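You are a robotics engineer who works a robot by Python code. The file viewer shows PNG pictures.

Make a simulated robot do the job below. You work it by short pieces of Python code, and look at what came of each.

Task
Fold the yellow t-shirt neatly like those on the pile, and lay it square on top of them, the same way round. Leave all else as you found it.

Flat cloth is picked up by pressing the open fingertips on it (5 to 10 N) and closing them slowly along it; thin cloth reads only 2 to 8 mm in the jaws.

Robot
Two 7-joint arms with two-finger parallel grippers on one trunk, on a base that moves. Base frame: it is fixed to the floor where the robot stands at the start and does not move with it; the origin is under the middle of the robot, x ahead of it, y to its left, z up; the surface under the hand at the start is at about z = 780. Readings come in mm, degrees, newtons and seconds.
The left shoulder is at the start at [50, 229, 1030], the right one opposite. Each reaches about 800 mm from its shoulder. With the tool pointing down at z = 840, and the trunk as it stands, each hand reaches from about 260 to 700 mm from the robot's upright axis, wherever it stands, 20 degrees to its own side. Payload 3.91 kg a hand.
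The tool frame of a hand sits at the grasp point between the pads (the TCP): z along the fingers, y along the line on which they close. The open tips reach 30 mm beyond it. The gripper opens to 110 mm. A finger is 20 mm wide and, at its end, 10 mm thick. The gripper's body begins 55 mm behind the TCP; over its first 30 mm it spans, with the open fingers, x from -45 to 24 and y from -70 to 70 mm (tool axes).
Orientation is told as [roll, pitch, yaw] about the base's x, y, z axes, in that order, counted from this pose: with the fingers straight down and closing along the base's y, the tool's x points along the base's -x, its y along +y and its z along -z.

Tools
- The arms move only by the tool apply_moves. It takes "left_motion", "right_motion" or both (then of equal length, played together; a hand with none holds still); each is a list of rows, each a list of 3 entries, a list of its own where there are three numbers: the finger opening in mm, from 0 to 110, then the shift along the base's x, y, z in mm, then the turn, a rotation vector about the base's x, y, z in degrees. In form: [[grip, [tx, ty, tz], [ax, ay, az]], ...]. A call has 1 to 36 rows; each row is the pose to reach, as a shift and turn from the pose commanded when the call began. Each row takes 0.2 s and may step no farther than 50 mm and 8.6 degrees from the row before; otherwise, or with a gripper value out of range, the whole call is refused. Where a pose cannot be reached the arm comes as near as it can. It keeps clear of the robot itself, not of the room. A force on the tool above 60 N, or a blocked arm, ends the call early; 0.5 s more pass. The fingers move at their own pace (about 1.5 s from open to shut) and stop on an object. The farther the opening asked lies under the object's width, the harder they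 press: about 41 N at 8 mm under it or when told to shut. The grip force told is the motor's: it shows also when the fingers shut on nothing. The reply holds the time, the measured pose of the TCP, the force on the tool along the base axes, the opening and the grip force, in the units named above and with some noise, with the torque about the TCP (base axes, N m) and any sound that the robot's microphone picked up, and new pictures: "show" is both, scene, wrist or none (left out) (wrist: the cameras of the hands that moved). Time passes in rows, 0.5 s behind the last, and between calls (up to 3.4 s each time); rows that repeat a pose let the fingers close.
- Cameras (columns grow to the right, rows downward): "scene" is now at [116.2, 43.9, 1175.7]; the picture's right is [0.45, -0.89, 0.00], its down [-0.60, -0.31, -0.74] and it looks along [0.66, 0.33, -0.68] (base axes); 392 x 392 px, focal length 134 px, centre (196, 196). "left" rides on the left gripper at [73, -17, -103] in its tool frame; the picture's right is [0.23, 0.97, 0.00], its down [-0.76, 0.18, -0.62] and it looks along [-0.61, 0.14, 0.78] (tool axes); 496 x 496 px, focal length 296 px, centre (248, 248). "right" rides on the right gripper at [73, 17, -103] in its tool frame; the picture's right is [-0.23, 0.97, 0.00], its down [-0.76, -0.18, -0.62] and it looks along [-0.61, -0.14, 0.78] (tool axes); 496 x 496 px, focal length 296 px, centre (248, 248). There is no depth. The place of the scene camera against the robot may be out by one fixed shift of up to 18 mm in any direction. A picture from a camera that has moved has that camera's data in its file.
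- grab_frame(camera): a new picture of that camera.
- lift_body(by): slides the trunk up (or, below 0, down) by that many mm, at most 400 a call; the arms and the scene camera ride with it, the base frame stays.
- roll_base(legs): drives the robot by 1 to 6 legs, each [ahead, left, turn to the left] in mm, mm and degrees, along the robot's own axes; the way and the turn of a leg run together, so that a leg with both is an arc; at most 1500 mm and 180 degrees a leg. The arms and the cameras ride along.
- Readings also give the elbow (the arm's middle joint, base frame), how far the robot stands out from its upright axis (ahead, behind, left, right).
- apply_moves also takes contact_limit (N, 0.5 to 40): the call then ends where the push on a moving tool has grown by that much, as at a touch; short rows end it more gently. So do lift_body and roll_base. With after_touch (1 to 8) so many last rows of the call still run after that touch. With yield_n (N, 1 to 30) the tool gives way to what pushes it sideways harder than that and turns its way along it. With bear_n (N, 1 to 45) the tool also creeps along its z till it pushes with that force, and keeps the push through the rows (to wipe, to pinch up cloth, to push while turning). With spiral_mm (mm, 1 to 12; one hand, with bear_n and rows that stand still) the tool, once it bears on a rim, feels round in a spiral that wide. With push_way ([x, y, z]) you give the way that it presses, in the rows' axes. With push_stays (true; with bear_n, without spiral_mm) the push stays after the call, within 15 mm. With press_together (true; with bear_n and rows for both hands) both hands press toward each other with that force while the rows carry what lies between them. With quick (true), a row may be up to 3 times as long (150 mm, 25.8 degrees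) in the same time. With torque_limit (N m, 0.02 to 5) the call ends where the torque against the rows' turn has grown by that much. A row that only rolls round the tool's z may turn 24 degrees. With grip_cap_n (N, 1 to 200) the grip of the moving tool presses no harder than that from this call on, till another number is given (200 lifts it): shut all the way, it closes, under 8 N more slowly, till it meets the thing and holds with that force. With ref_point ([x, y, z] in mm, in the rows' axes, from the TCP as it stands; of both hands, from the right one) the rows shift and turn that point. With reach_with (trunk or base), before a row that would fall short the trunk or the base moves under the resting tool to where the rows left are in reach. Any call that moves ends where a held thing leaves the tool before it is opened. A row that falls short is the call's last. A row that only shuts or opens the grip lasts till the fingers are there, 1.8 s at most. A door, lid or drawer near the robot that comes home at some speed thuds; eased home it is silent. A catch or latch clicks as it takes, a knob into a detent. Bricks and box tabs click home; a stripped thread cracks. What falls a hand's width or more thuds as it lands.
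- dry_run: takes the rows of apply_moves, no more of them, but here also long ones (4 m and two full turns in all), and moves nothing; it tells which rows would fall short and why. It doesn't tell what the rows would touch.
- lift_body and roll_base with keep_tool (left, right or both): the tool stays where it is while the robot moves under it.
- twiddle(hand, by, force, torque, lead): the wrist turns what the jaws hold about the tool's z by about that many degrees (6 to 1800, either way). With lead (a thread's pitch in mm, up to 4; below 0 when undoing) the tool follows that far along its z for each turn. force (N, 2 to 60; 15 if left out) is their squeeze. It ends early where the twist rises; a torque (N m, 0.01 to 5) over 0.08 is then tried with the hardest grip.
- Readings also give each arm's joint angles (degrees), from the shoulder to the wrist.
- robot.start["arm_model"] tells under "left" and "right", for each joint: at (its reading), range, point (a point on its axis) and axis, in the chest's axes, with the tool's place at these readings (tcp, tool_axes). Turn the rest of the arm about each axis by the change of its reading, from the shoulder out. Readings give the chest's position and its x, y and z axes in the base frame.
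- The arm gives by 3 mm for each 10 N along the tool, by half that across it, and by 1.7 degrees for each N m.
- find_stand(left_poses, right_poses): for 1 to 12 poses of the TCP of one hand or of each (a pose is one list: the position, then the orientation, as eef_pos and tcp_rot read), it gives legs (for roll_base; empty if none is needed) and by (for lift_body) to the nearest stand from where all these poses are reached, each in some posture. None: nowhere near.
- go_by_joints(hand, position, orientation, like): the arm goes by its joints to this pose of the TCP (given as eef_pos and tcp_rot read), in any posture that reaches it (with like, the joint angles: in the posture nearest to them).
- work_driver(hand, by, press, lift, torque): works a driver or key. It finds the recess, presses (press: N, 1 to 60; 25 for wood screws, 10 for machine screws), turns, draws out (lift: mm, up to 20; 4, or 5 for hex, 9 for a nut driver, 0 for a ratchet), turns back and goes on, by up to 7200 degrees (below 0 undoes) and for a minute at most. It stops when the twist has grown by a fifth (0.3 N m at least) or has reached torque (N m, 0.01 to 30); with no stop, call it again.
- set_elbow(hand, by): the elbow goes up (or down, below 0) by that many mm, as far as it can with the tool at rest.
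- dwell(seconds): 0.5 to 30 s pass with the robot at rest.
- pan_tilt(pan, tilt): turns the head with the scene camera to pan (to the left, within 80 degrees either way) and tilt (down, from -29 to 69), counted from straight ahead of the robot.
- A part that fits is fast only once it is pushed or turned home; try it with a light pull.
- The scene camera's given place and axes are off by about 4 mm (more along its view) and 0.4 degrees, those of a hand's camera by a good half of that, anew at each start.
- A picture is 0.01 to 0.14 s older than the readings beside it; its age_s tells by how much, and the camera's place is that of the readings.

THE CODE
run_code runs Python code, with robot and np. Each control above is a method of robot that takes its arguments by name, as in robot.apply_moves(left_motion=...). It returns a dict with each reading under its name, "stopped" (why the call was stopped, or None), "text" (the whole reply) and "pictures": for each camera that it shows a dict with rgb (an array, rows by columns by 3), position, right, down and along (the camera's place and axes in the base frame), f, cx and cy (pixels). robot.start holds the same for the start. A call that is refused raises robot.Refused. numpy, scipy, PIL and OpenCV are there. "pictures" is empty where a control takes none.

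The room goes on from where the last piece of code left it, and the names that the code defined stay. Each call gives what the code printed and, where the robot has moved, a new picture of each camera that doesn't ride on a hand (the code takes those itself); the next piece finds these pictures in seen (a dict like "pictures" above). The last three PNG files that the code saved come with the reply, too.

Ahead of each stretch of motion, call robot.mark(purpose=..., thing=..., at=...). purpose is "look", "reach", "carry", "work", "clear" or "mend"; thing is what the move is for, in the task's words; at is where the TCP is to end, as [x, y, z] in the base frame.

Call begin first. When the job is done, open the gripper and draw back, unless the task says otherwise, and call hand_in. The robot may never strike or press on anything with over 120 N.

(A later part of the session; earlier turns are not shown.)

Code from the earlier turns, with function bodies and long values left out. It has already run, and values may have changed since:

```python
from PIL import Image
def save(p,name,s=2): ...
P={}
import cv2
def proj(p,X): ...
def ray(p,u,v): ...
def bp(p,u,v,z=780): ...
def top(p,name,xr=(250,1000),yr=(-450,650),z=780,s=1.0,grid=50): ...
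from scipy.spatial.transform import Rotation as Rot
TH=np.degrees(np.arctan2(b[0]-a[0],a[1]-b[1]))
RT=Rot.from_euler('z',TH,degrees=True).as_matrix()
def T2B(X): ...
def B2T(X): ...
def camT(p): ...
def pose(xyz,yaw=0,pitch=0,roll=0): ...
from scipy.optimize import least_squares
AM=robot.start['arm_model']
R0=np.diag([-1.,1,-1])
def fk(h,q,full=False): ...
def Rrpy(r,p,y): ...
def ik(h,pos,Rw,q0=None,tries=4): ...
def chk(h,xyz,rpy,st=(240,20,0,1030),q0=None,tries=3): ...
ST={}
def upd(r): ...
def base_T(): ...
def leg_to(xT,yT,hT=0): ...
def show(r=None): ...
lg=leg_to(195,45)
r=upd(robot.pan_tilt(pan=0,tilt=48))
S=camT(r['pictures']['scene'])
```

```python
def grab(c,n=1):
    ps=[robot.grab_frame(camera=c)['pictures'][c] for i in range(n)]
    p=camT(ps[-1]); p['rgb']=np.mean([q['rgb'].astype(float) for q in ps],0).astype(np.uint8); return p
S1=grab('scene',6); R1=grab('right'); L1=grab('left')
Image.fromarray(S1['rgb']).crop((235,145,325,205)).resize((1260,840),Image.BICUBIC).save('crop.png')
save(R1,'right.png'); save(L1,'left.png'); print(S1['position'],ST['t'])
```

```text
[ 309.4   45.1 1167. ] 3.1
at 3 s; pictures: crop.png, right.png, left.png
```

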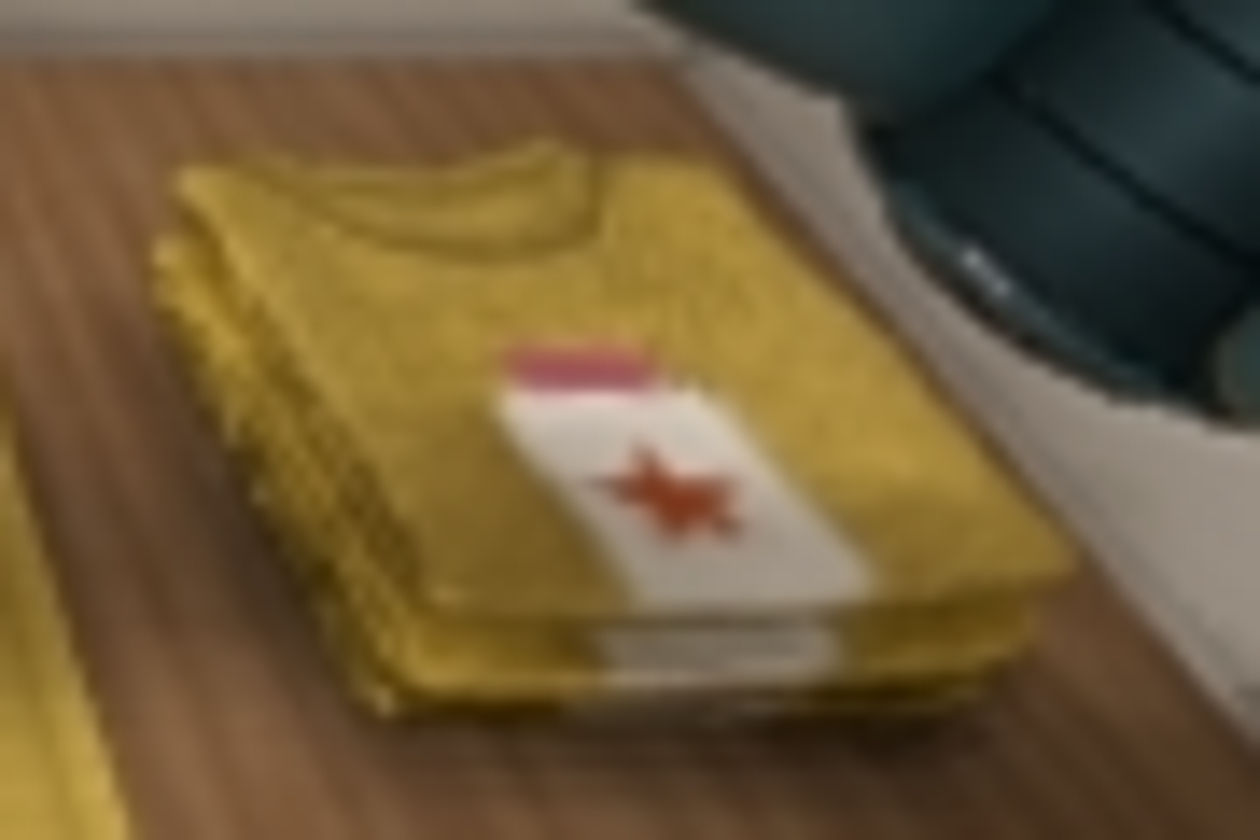

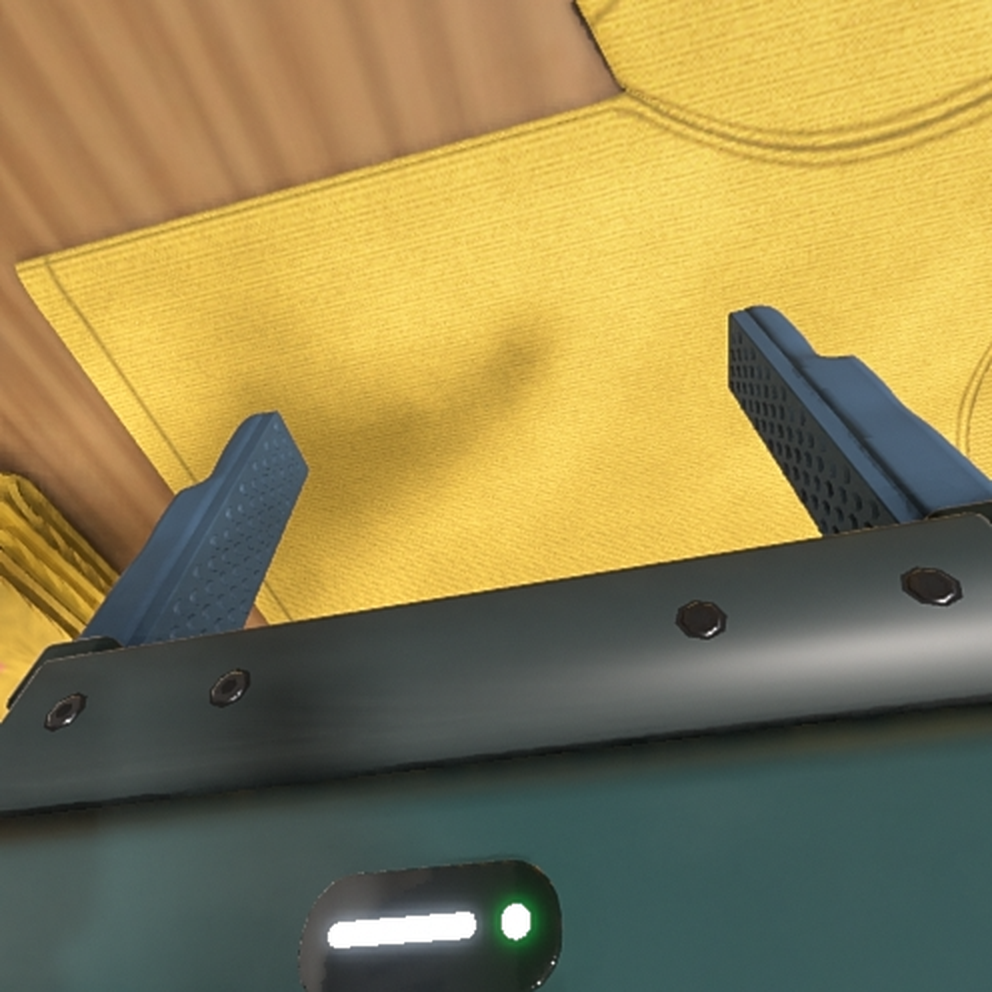

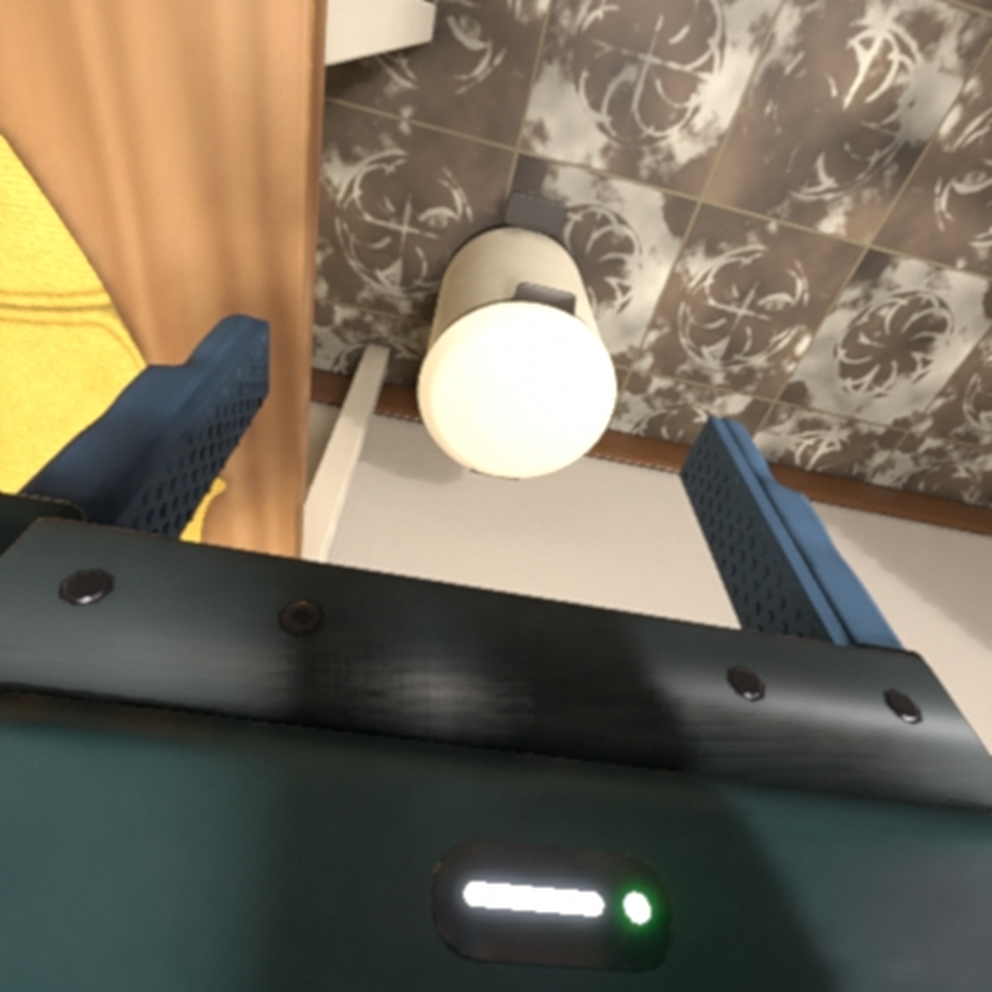

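```python
def zoom(p,box,name,s=6): 
    im=Image.fromarray(p['rgb']).crop(box); im.resize((im.width*s,im.height*s),Image.BICUBIC).save(name)
def tri(*obs):
    A=np.zeros((3,3));b=np.zeros(3)
    for p,u,v in obs:
        d=ray(p,u,v); d/=np.linalg.norm(d); M=np.eye(3)-np.outer(d,d); A+=M; b+=M@p['position']
    X=np.linalg.solve(A,b); return X,[np.round(proj(p,X)[0]-[u,v],1) for p,u,v in obs]
R0p=camT(P['right']);L0p=camT(P['left']);S0=camT(P['scene'])
print('hem corner',tri((R0p,532/2,529/2),(R1,15/2,265/2)), bp(R1,15/2,265/2,783),bp(R0p,532/2,529/2,783),bp(S1,742/3,651/3,783))
print('armpit',bp(R1,625/2,91/2,783),'sleeve',bp(L0p,312/2,354/2,783),bp(S1,421/3,734/3,783))
print('pile top near right',tri((S1,235+1078/14,145+560/14),(S0,120+1165/6,130+328/6)))
for z in (815,825,835):
    print(z,[bp(S1,235+u/14,145+v/14,z) for u,v in [(425,605),(1078,562),(715,155),(172,170)]])
zoom(R1,(0,220,80,340),'a.png',8); zoom(R1,(260,0,400,90),'b.png',8); zoom(L0p,(100,160,260,300),'c.png',6)
```

```text
hem corner (array([ 562. , -125.5,  784.4]), [array([-0.2,  0.4]), array([ 0.5, -0.5])]) [ 562.4 -127.4  783. ] [ 562.6 -125.5  783. ] [ 559.9 -129.4  783. ]
armpit [560.6 136.4 783. ] sleeve [469.6 207.1 783. ] [465.9 206.6 783. ]
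pile top near right (array([ 659.3, -371.4,  835.5]), [array([-0.4,  0.3]), array([ 0.4, -0.2])])
815 [array([ 665.8, -215.2,  815. ]), array([ 681.9, -399.4,  815. ]), array([ 886.9, -393.2,  815. ]), array([ 878. , -202.7,  815. ])]
825 [array([ 655.6, -207.8,  825. ]), array([ 671.3, -386.7,  825. ]), array([ 870.5, -380.8,  825. ]), array([ 861.8, -195.7,  825. ])]
835 [array([ 645.5, -200.4,  835. ]), array([ 660.8, -374.1,  835. ]), array([ 854.1, -368.3,  835. ]), array([ 845.7, -188.6,  835. ])]
at 3 s; pictures: a.png, b.png, c.png
```

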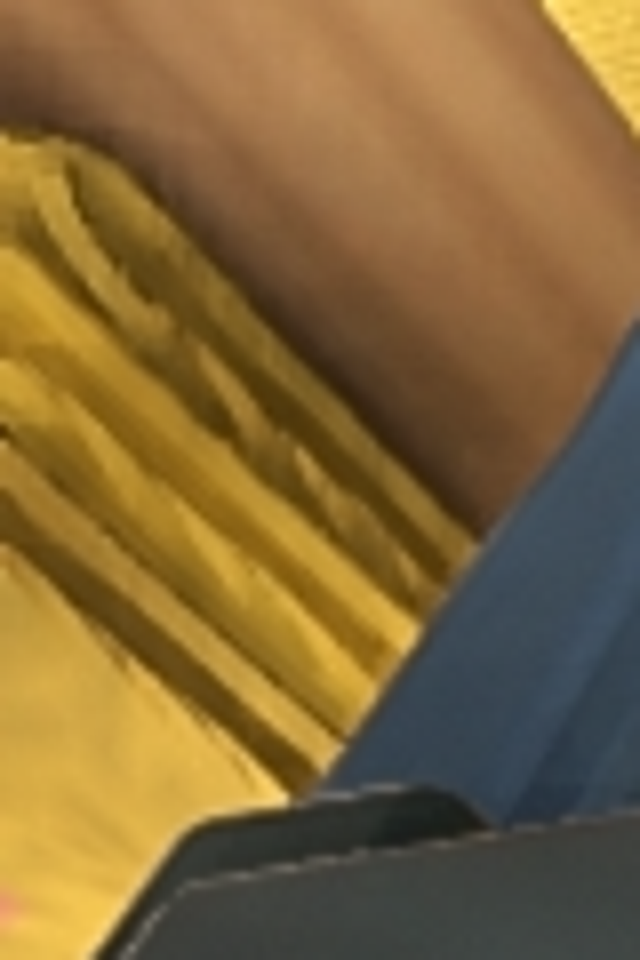

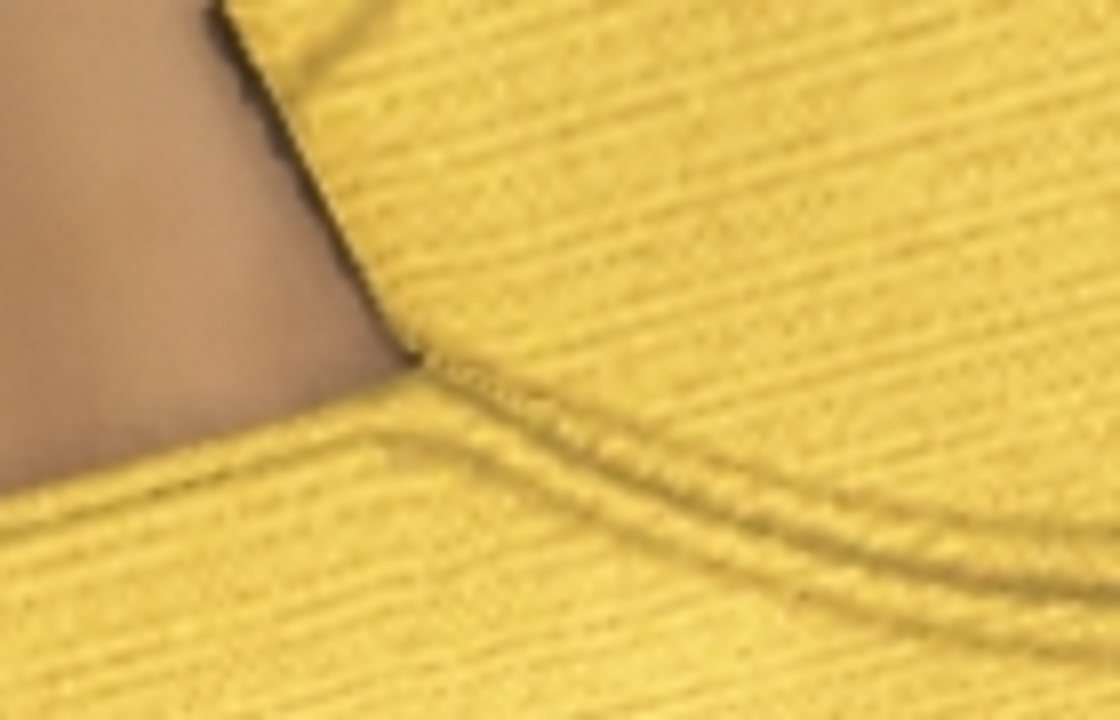

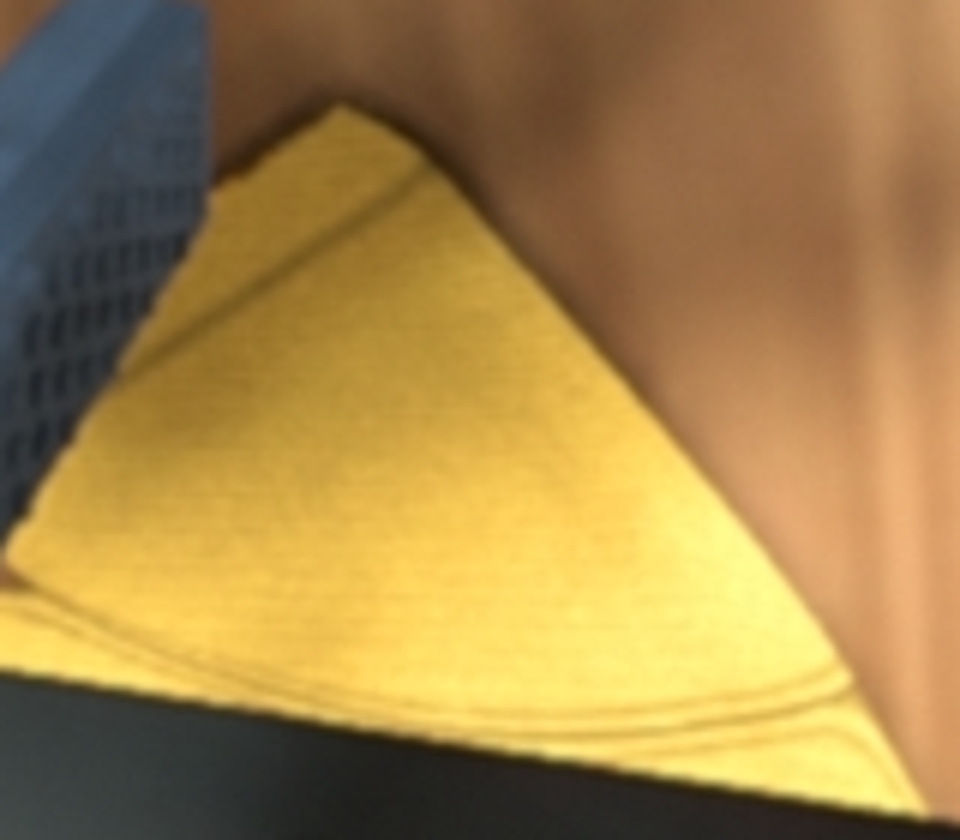

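```python
from scipy.interpolate import PchipInterpolator
def cur(h):
    return B2T(ST[h+'_eef_pos']), RT.T@Rrpy(*ST[h+'_tcp_rot'])
GR={'left':110.,'right':110.}
def ori(yaw=0,tx=0,ty=0):
    # yaw about z first, then tilt about table x (tx) and table y (ty)
    return Rrpy(tx,ty,0)@Rrpy(0,0,yaw)
def rows_from(h,poses,p0=None,Rs=None):
    c=cur(h); p0=c[0] if p0 is None else np.array(p0,float); Rs=c[1] if Rs is None else Rs
    out=[]
    for g,p,Rw in poses:
        rv=np.zeros(3) if Rw is None else Rot.from_matrix(Rw@Rs.T).as_rotvec(degrees=True)
        out.append([float(np.clip(g,0,110)),T2B(np.array(p,float)-p0).tolist(),T2B(rv).tolist()])
    return out
def spline(h,wps,n,ease=True,p0=None):
    # wps: list of (s, grip, pos, R); s in (0,1]
    c=cur(h); p0=c[0] if p0 is None else np.array(p0,float); Rs=c[1]
    s=[0]+[w[0] for w in wps]
    V=[np.r_[GR[h],p0,0,0,0]]+[np.r_[w[1],w[2],(np.zeros(3) if w[3] is None else Rot.from_matrix(w[3]@Rs.T).as_rotvec(degrees=True))] for w in wps]
    f=PchipInterpolator(s,np.array(V)); t=np.arange(1,n+1)/n
    if ease: t=0.5*t+0.5*(0.5-0.5*np.cos(np.pi*t))
    return [(v[0],v[1:4],Rot.from_rotvec(v[4:],degrees=True).as_matrix()@Rs) for v in f(t)]
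def steps(rows):
    a=np.array([[0,0,0]]+[r[1] for r in rows]); R_=Rot.from_rotvec([[0,0,0]]+[r[2] for r in rows],degrees=True)
    return round(np.linalg.norm(np.diff(a,axis=0),axis=1).max(),1), round(np.degrees((R_[1:]*R_[:-1].inv()).magnitude()).max(),1)
def mk(L=None,R=None):
    kw={}
    if L is not None: kw['left_motion']=L
    if R is not None: kw['right_motion']=R
    return kw
def dry(L=None,R=None):
    print([steps(x) for x in (L,R) if x is not None], robot.dry_run(**mk(L,R))['text'])
def go(L=None,R=None,**k):
    r=upd(robot.apply_moves(**mk(L,R),**k))
    if L is not None: GR['left']=L[-1][0]
    if R is not None: GR['right']=R[-1][0]
    extra=[l for l in r['text'].split('\n') if not any(l.startswith(x) for x in('t:','left_','right_','trunk','robot x','stands','chest','head'))]
    if extra: print(extra)
    show(); return r
def mark(p,thing,at): robot.mark(purpose=p,thing=thing,at=T2B(at).tolist())
Y90=ori(-90)
L=rows_from('left',spline('left',[(0.7,44,[503,235,875],ori(-72)),(1,44,[499,197,823],Y90)],15))
R=rows_from('right',spline('right',[(0.7,44,[590,-85,880],ori(-72)),(1,44,[590,-112,823],Y90)],15))
dry(L,R)
```

```text
[(np.float64(24.5), np.float64(8.4)), (np.float64(20.9), np.float64(8.4))] every row is in reach
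at 3 s; pictures: scene
```

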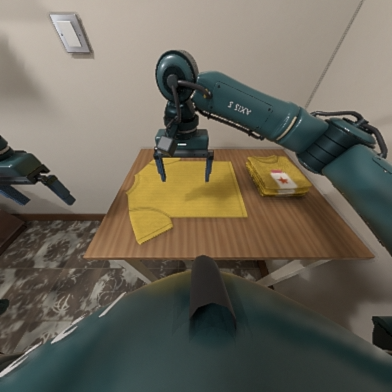

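```python
mark('reach','yellow t-shirt (near sleeve and hem corner)',[499,197,823])
r=go(L,R)
def pics(s=2):
    global Lp,Rp,Sp
    Lp=grab('left');Rp=grab('right');Sp=grab('scene',3)
    Image.fromarray(np.hstack([cv2.resize(q['rgb'][:340],None,fx=1.6,fy=1.6,interpolation=cv2.INTER_CUBIC) for q in (Lp,Rp)])).save('hands.png')
    zoom(Sp,(70,110,340,280),'scene.png',5)
pics()
```

```text
["left joints allow a turn about the tool's z of: [160.0, -180.0]", "right joints allow a turn about the tool's z of: [190.0, -150.0]"]
left T [497.6 197.1 822.4] [ -0.1   0.2 -89.9] F [-0.4  0.7 -0.2] grip 44.3 0.1 elbow [452.4 489.5 964.2] q [  71.   47.  -74.  135.   82. -100.   -5.]
right T [ 588.4 -113.   823.5] [  0.2   0.3 -90.2] F [-0.2 -0.5  0.1] grip 44.0 0.0 elbow [ 470.6 -387.6 1023. ] q [ 88.  45. -91. 116. -92.  88. -19.]
t 6.5 baseT [192.6  44.7  -0.3] chest z 1029.4 stopped None
at 6 s; pictures: scene, hands.png, scene.png
```

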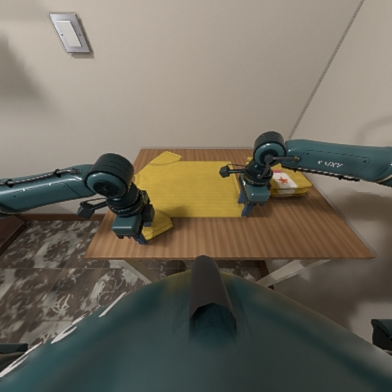

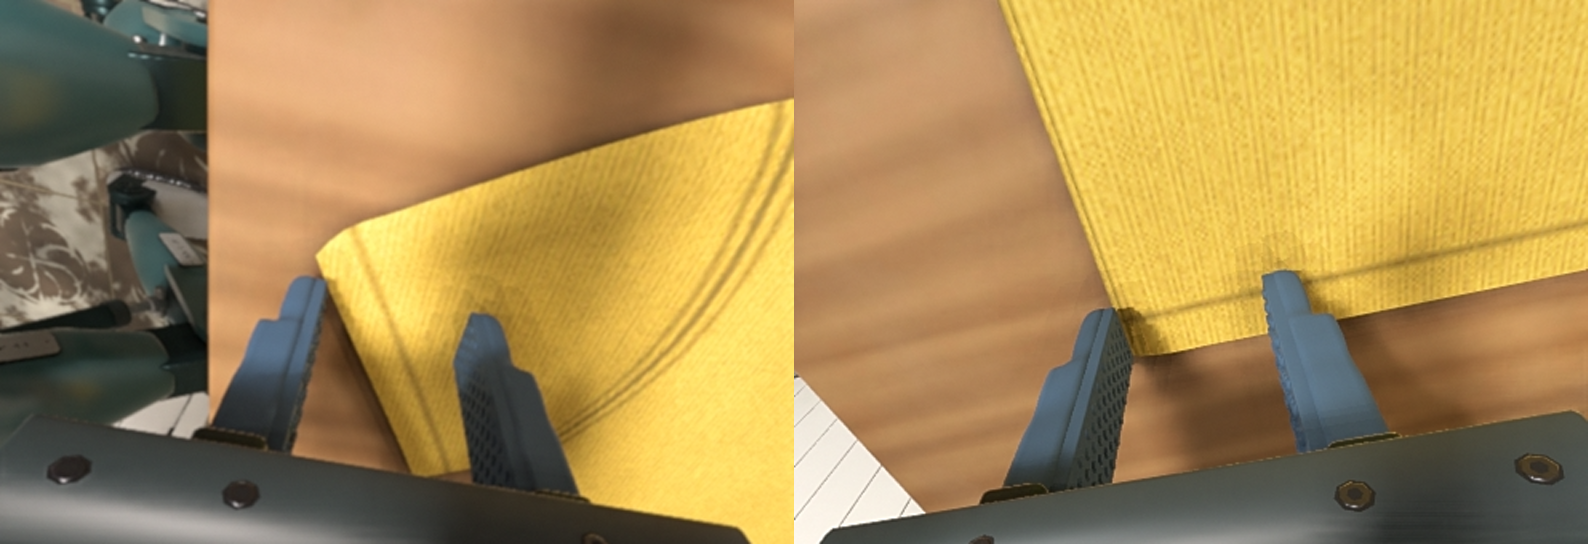

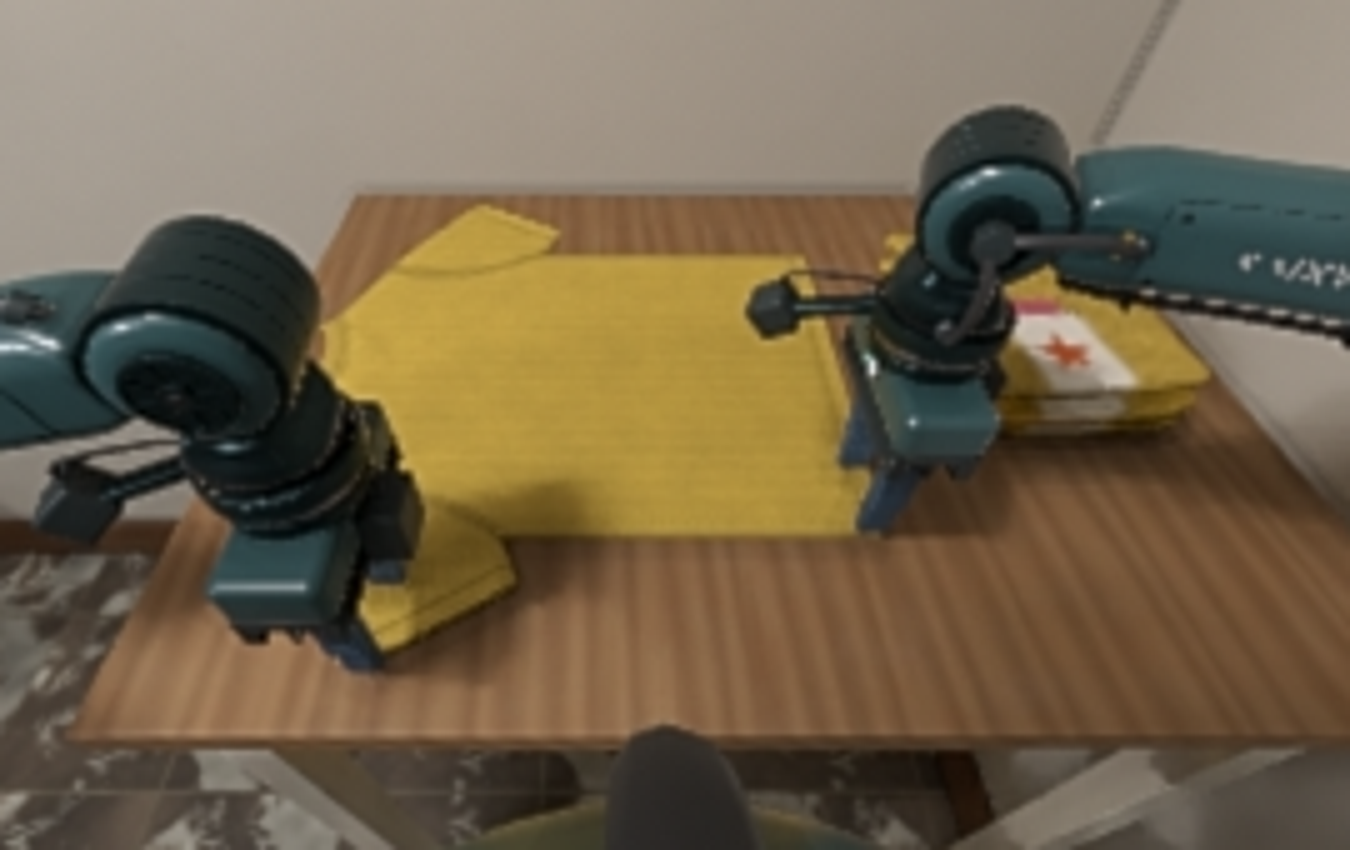

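```python
def HL(u,v): return (Lp,u/1.6,v/1.6)
def HR(u,v): return (Rp,(u-794)/1.6,v/1.6)
print('sleeve tip',tri(HL(316,257),(L0p,100+340/6,160+103/6)), bp(*HL(316,257),783),bp(*HL(412,474),783))
print('hem corner',tri(HR(1138,357),(R1,15/2,265/2),(R0p,532/2,529/2)), bp(*HR(1000,0),783),bp(*HR(1587,268),783))
for h,p in(('left',Lp),('right',Rp)):
    c,Rw=cur(h)
    print(h,[ (proj(p,c+Rw@np.array([10,sy*22,-30]))[0]*1.6).round() for sy in(-1,1)])
save(Lp,'left.png')
```

```text
sleeve tip (array([469.3, 207.6, 784.2]), [array([-0. , -0.9]), array([-0.5,  0.2])]) [469.3 206.7 783. ] [522.6 118.1 783. ]
hem corner (array([ 564. , -127.9,  781.9]), [array([-3., -2.]), array([1.6, 1.5]), array([-1.3,  0.8])]) [563.8 -25.1 783. ] [ 717.1 -129.6  783. ]
left [array([324., 330.]), array([455., 356.])]
right [array([338., 359.]), array([466., 333.])]
at 6 s; pictures: left.png
```

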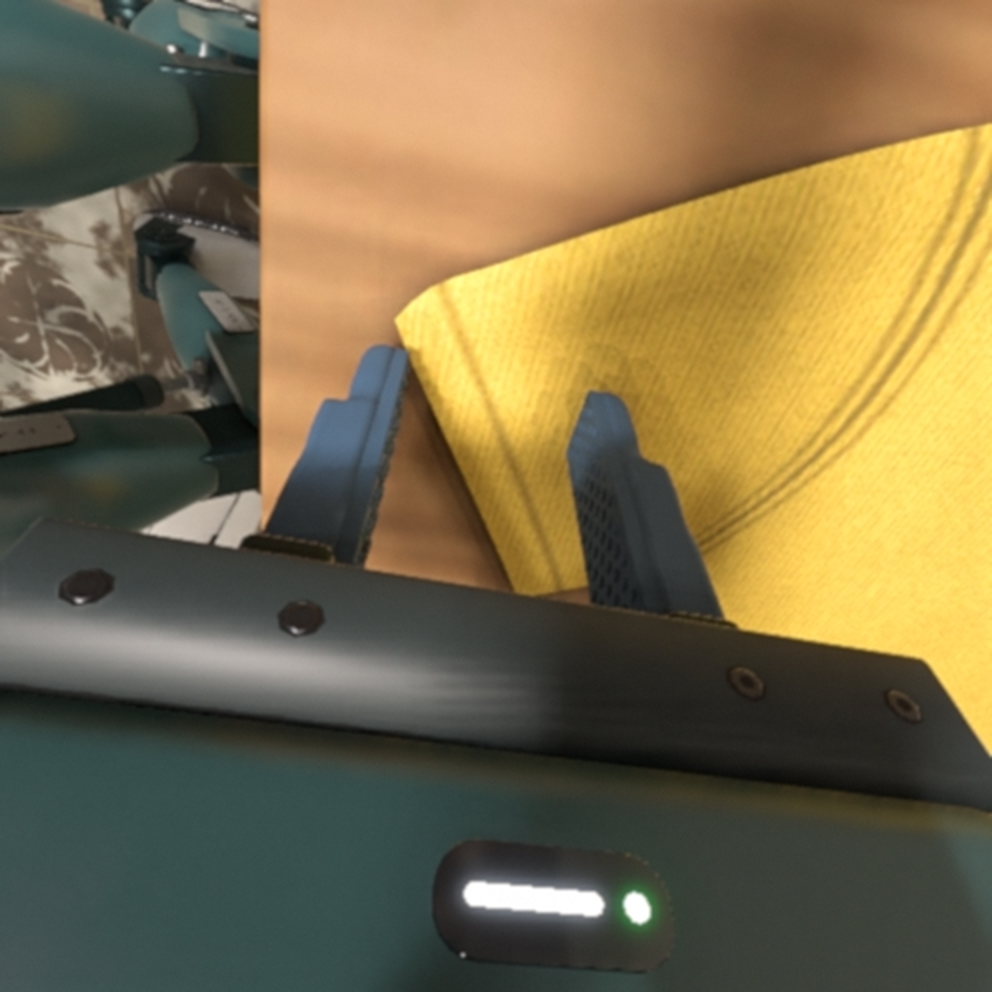

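```python
def rel(g,d,rv=(0,0,0)): return [float(g),T2B(d).tolist(),T2B(rv).tolist()]
mark('work','yellow t-shirt (pinch the near sleeve and hem corner)',[515,197,811])
L=[rel(44,[4,0,-4])]+[rel(44,[4,0,-8])]*6
R=[rel(44,[3,0,-4])]+[rel(44,[3,0,-8])]*6
r=go(L,R,bear_n=7)
pics()
```

```text
["left joints allow a turn about the tool's z of: [160.0, -180.0]", "right joints allow a turn about the tool's z of: [190.0, -150.0]"]
left T [502.2 197.9 811.7] [  0.    0.2 -89.8] F [-0.1  0.1  6.8] grip 43.9 0.4 elbow [452.5 487.6 958.3] q [ 70.  48. -75. 134.  80. -99.  -6.]
right T [ 591.6 -111.8  812.7] [  0.4   0.1 -90.2] F [-0.6 -1.3  6.5] grip 43.7 0.0 elbow [ 471.9 -388.7 1020.1] q [ 87.  45. -92. 115. -94.  87. -20.]
t 8.0 baseT [192.6  44.7  -0.3] chest z 1029.9 stopped None
at 8 s; pictures: scene, hands.png, scene.png
```

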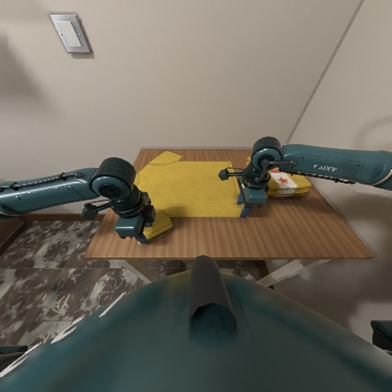

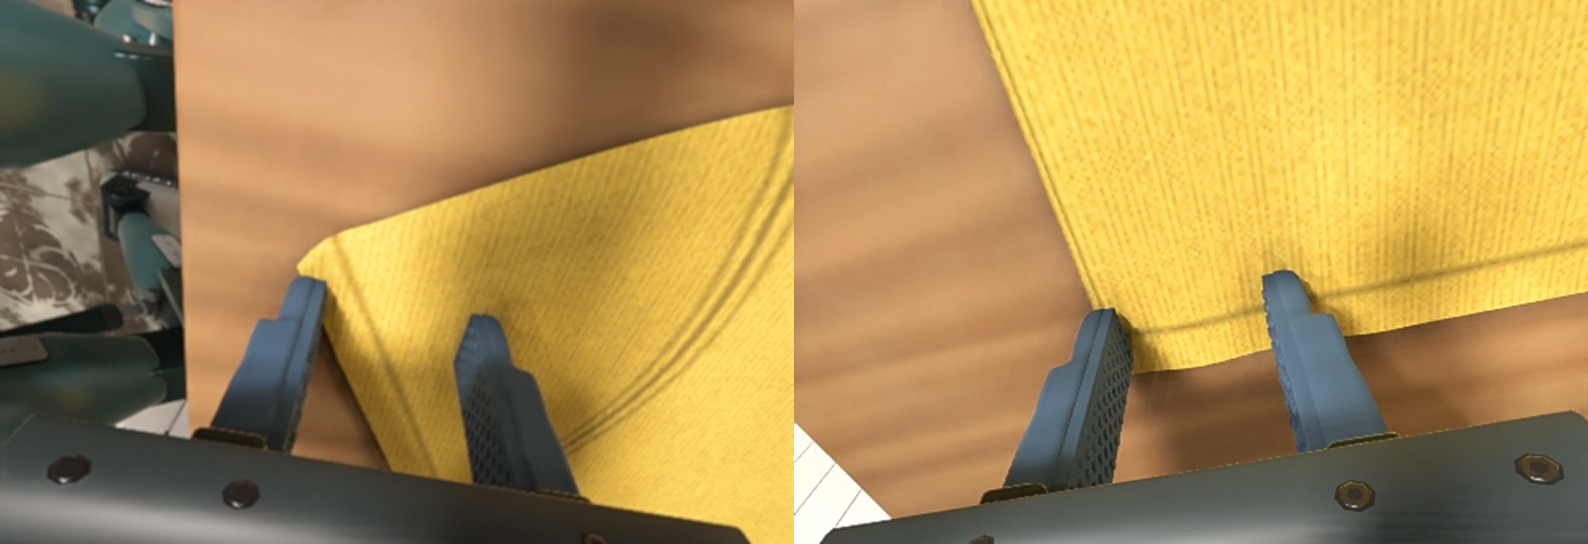

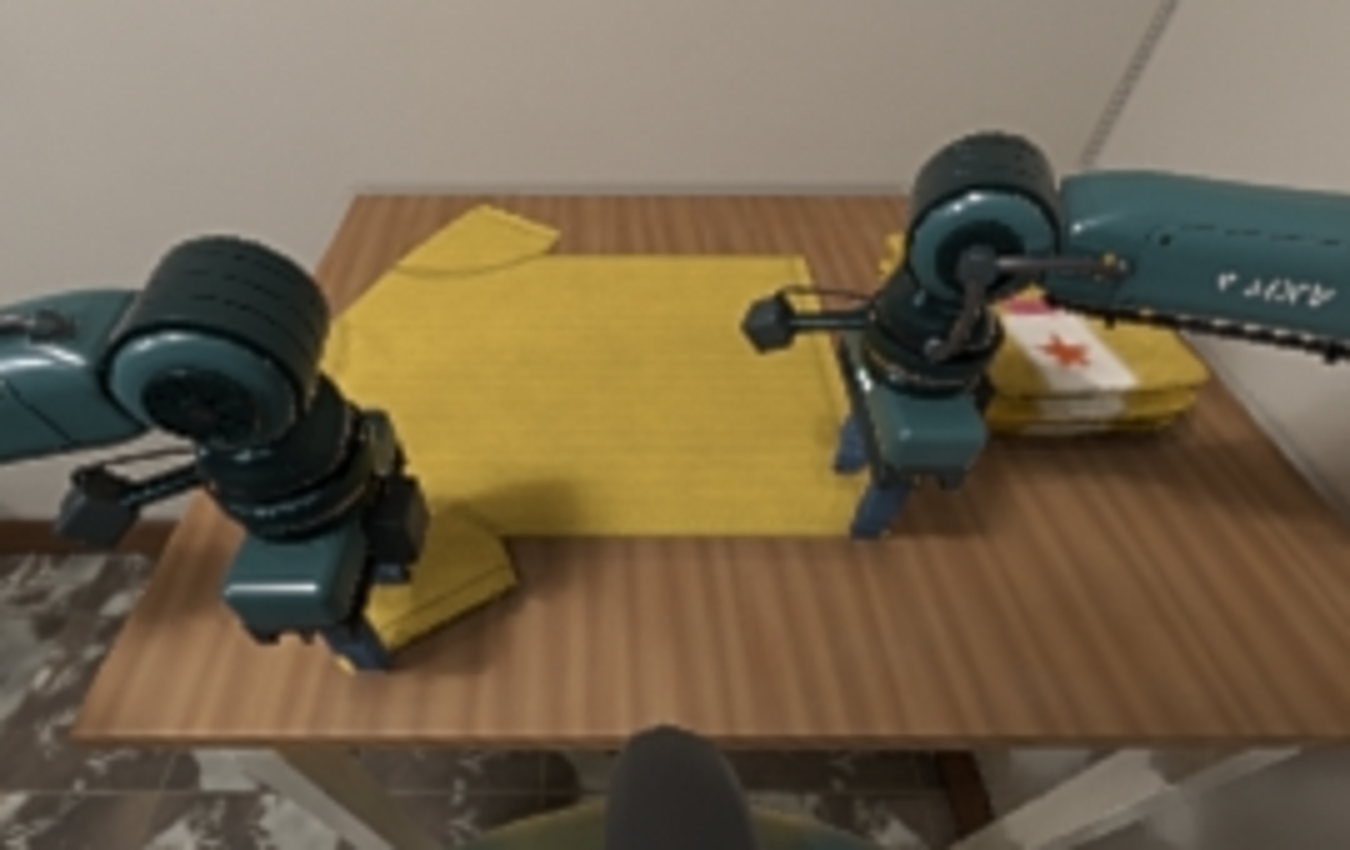

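```python
def closing(g0,d,n=10):
    d=np.array(d,float)
    return [rel(g0*(1-k/n),d*k/n) for k in range(1,n+1)]+[rel(0,d)]
r=go(closing(44,[14,0,0]),closing(44,[14,0,0]),bear_n=7)
pics()
```

```text
["left joints allow a turn about the tool's z of: [160.0, -180.0]", "right joints allow a turn about the tool's z of: [190.0, -150.0]"]
left T [514.9 196.9 811.7] [  0.1   0.1 -89.9] F [-1.1 -0.2  7.2] grip 3.7 12.4 elbow [453.6 485.8 959.5] q [ 70.  47. -75. 131.  80. -99.  -8.]
right T [ 605.5 -111.8  813.4] [  0.    0.  -89.8] F [-2.6  0.4  8.7] grip 4.6 8.0 elbow [ 477.6 -381.8 1015.1] q [ 87.  43. -92. 112. -93.  87. -22.]
t 10.6 baseT [192.5  44.6  -0.3] chest z 1030.1 stopped None
at 11 s; pictures: scene, hands.png, scene.png
```

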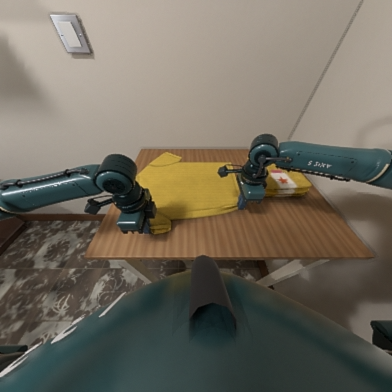

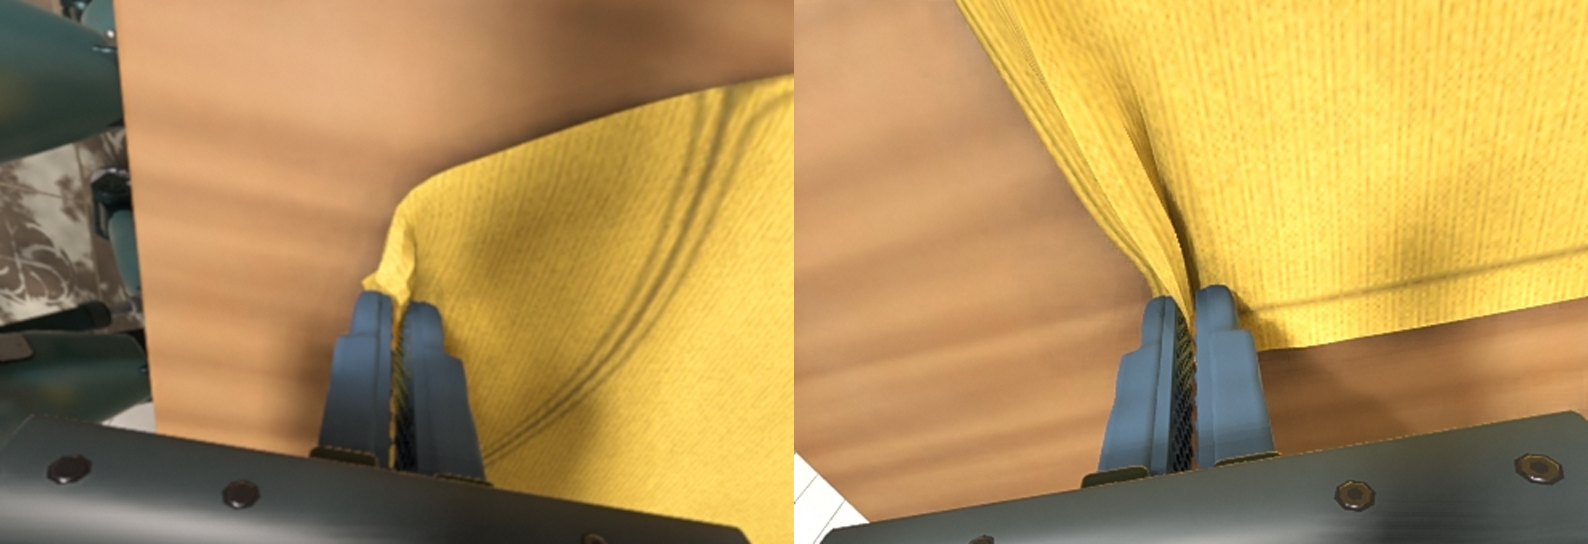

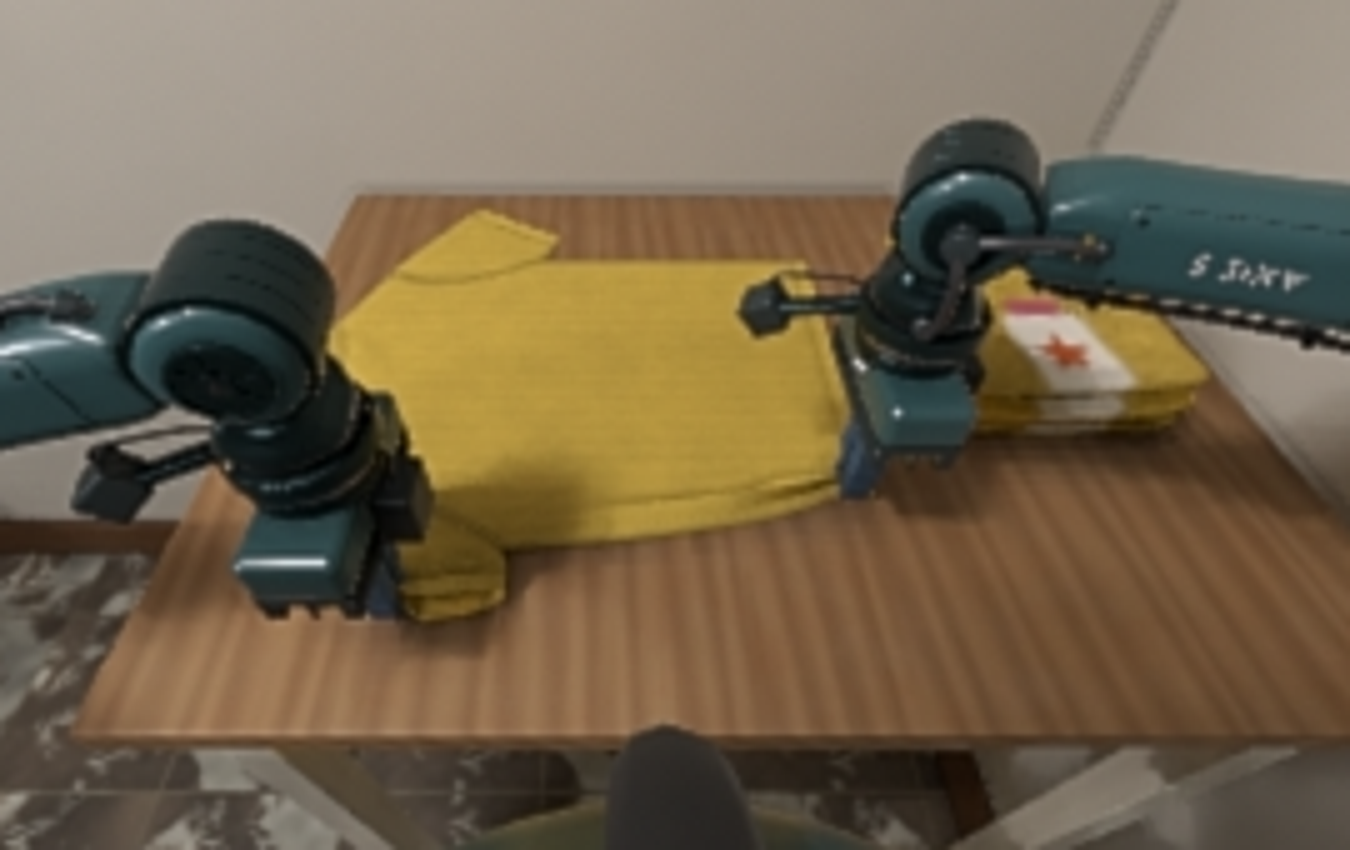

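```python
top(Sp,'top.png',xr=(400,1050),yr=(-250,380),s=1.8,z=783)
def tipp(tip,Rw): return np.array(tip,float)+Rw@[0,0,30]
def arc(h,end,H,tilt,n,g=0,yaw=-90,tilt0=0,shape=1.0):
    c,Rs=cur(h); t0=c-Rs@[0,0,30]; end=np.array(end,float); out=[]
    for k in range(1,n+1):
        s=k/n; s=0.6*s+0.4*(0.5-0.5*np.cos(np.pi*s)); a=np.pi*s; w=0.5-0.5*np.cos(a); w=shape*w+(1-shape)*s
        tip=t0+(end-t0)*w+np.array([0,0,H*np.sin(a)])
        Rw=ori(yaw,0,tilt0+(tilt-tilt0)*s); out.append((g,tipp(tip,Rw),Rw))
    return out
for tl,tr in ((20,40),(15,30),(10,25)):
    L=rows_from('left',arc('left',[746,197,800],88,tl,16),p0=cur('left')[0]-[0,0,2])
    R=rows_from('right',arc('right',[664,-112,803],26,tr,16),p0=cur('right')[0]-[0,0,2.5])
    dry(L,R)
```

```text
[(np.float64(28.7), np.float64(1.5)), (np.float64(8.9), np.float64(3.1))] every row is in reach
[(np.float64(28.5), np.float64(1.1)), (np.float64(8.6), np.float64(2.3))] every row is in reach
[(np.float64(28.3), np.float64(0.8)), (np.float64(8.5), np.float64(1.9))] every row is in reach
at 11 s; pictures: scene, top.png
```

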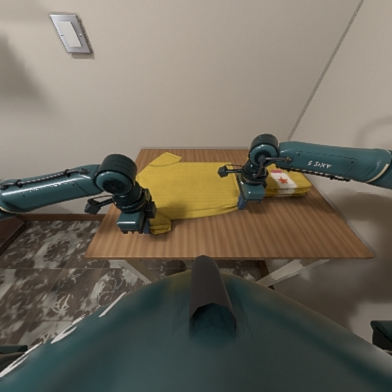

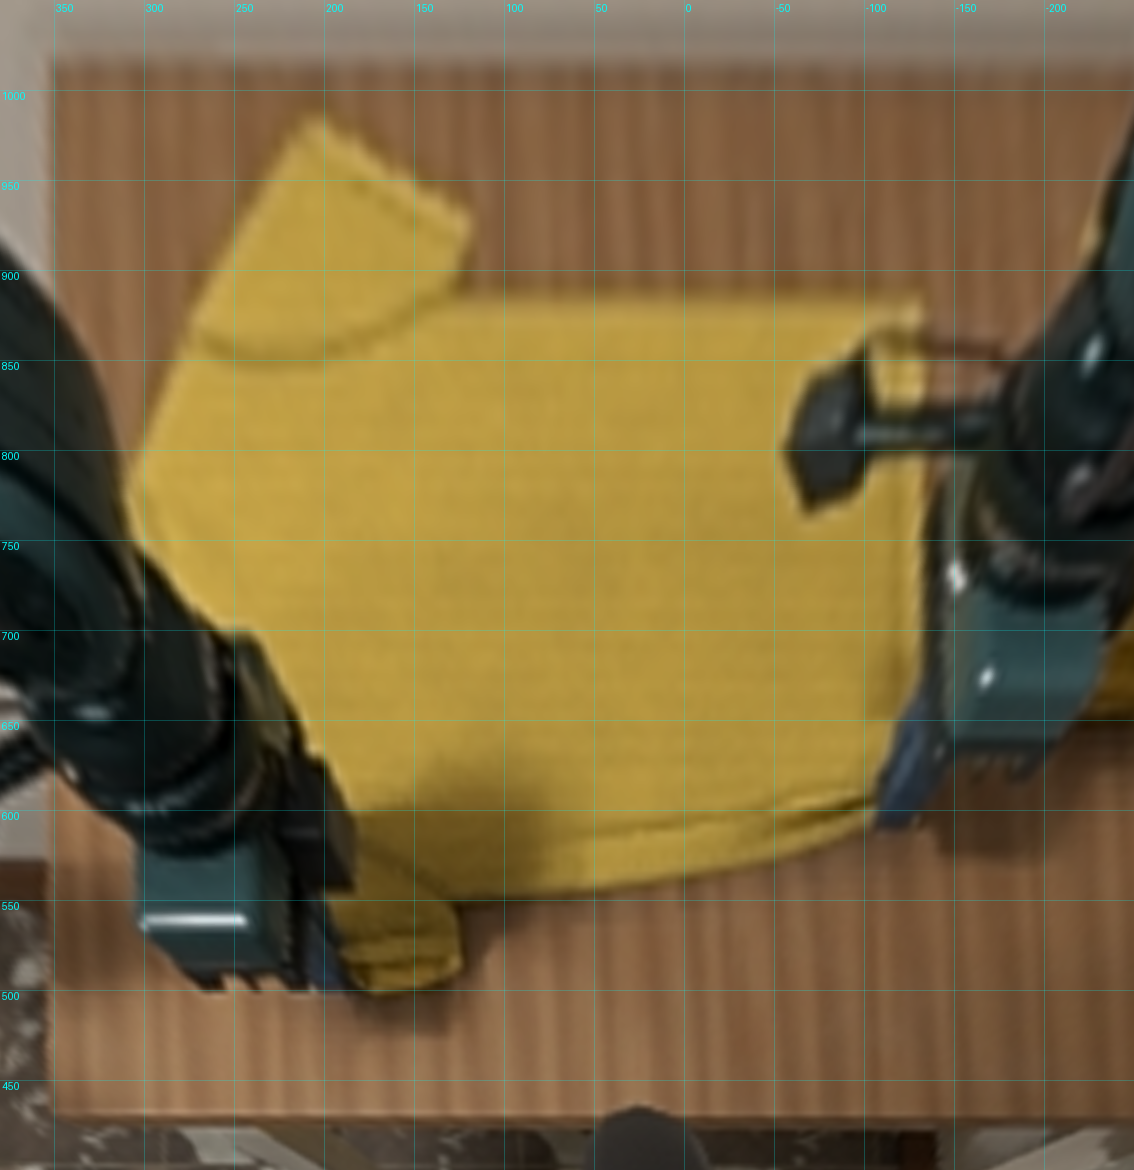

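```python
L=rows_from('left',arc('left',[741,197,801],88,20,16),p0=cur('left')[0]-[0,0,2])
R=rows_from('right',arc('right',[657,-112,803],24,40,16),p0=cur('right')[0]-[0,0,2.5])
mark('work','yellow t-shirt (fold the near side in)',[751,197,829])
r=go(L,R); pics()
top(Sp,'top.png',xr=(500,1050),yr=(-250,380),s=1.8,z=786)
```

```text
["left joints allow a turn about the tool's z of: [110.0, -230.0]", "right joints allow a turn about the tool's z of: [240.0, -120.0]"]
left T [753.5 196.8 831.3] [-19.9   0.2 -90. ] F [-0.1 -0.6  0.2] grip 3.6 12.9 elbow [ 545.8  321.9 1019.4] q [  88.   13.  -89.   41.   98. -106.  -60.]
right T [ 676.1 -112.2  823.2] [-39.9  -0.3 -90.3] F [-0.4  0.3 -0.3] grip 4.0 7.4 elbow [ 536.4 -254.1 1028.6] q [  91.   17. -106.   51.  -57.  112.  -55.]
t 14.8 baseT [192.6  44.7  -0.3] chest z 1028.5 stopped None
at 15 s; pictures: scene, hands.png, scene.png, top.png
```

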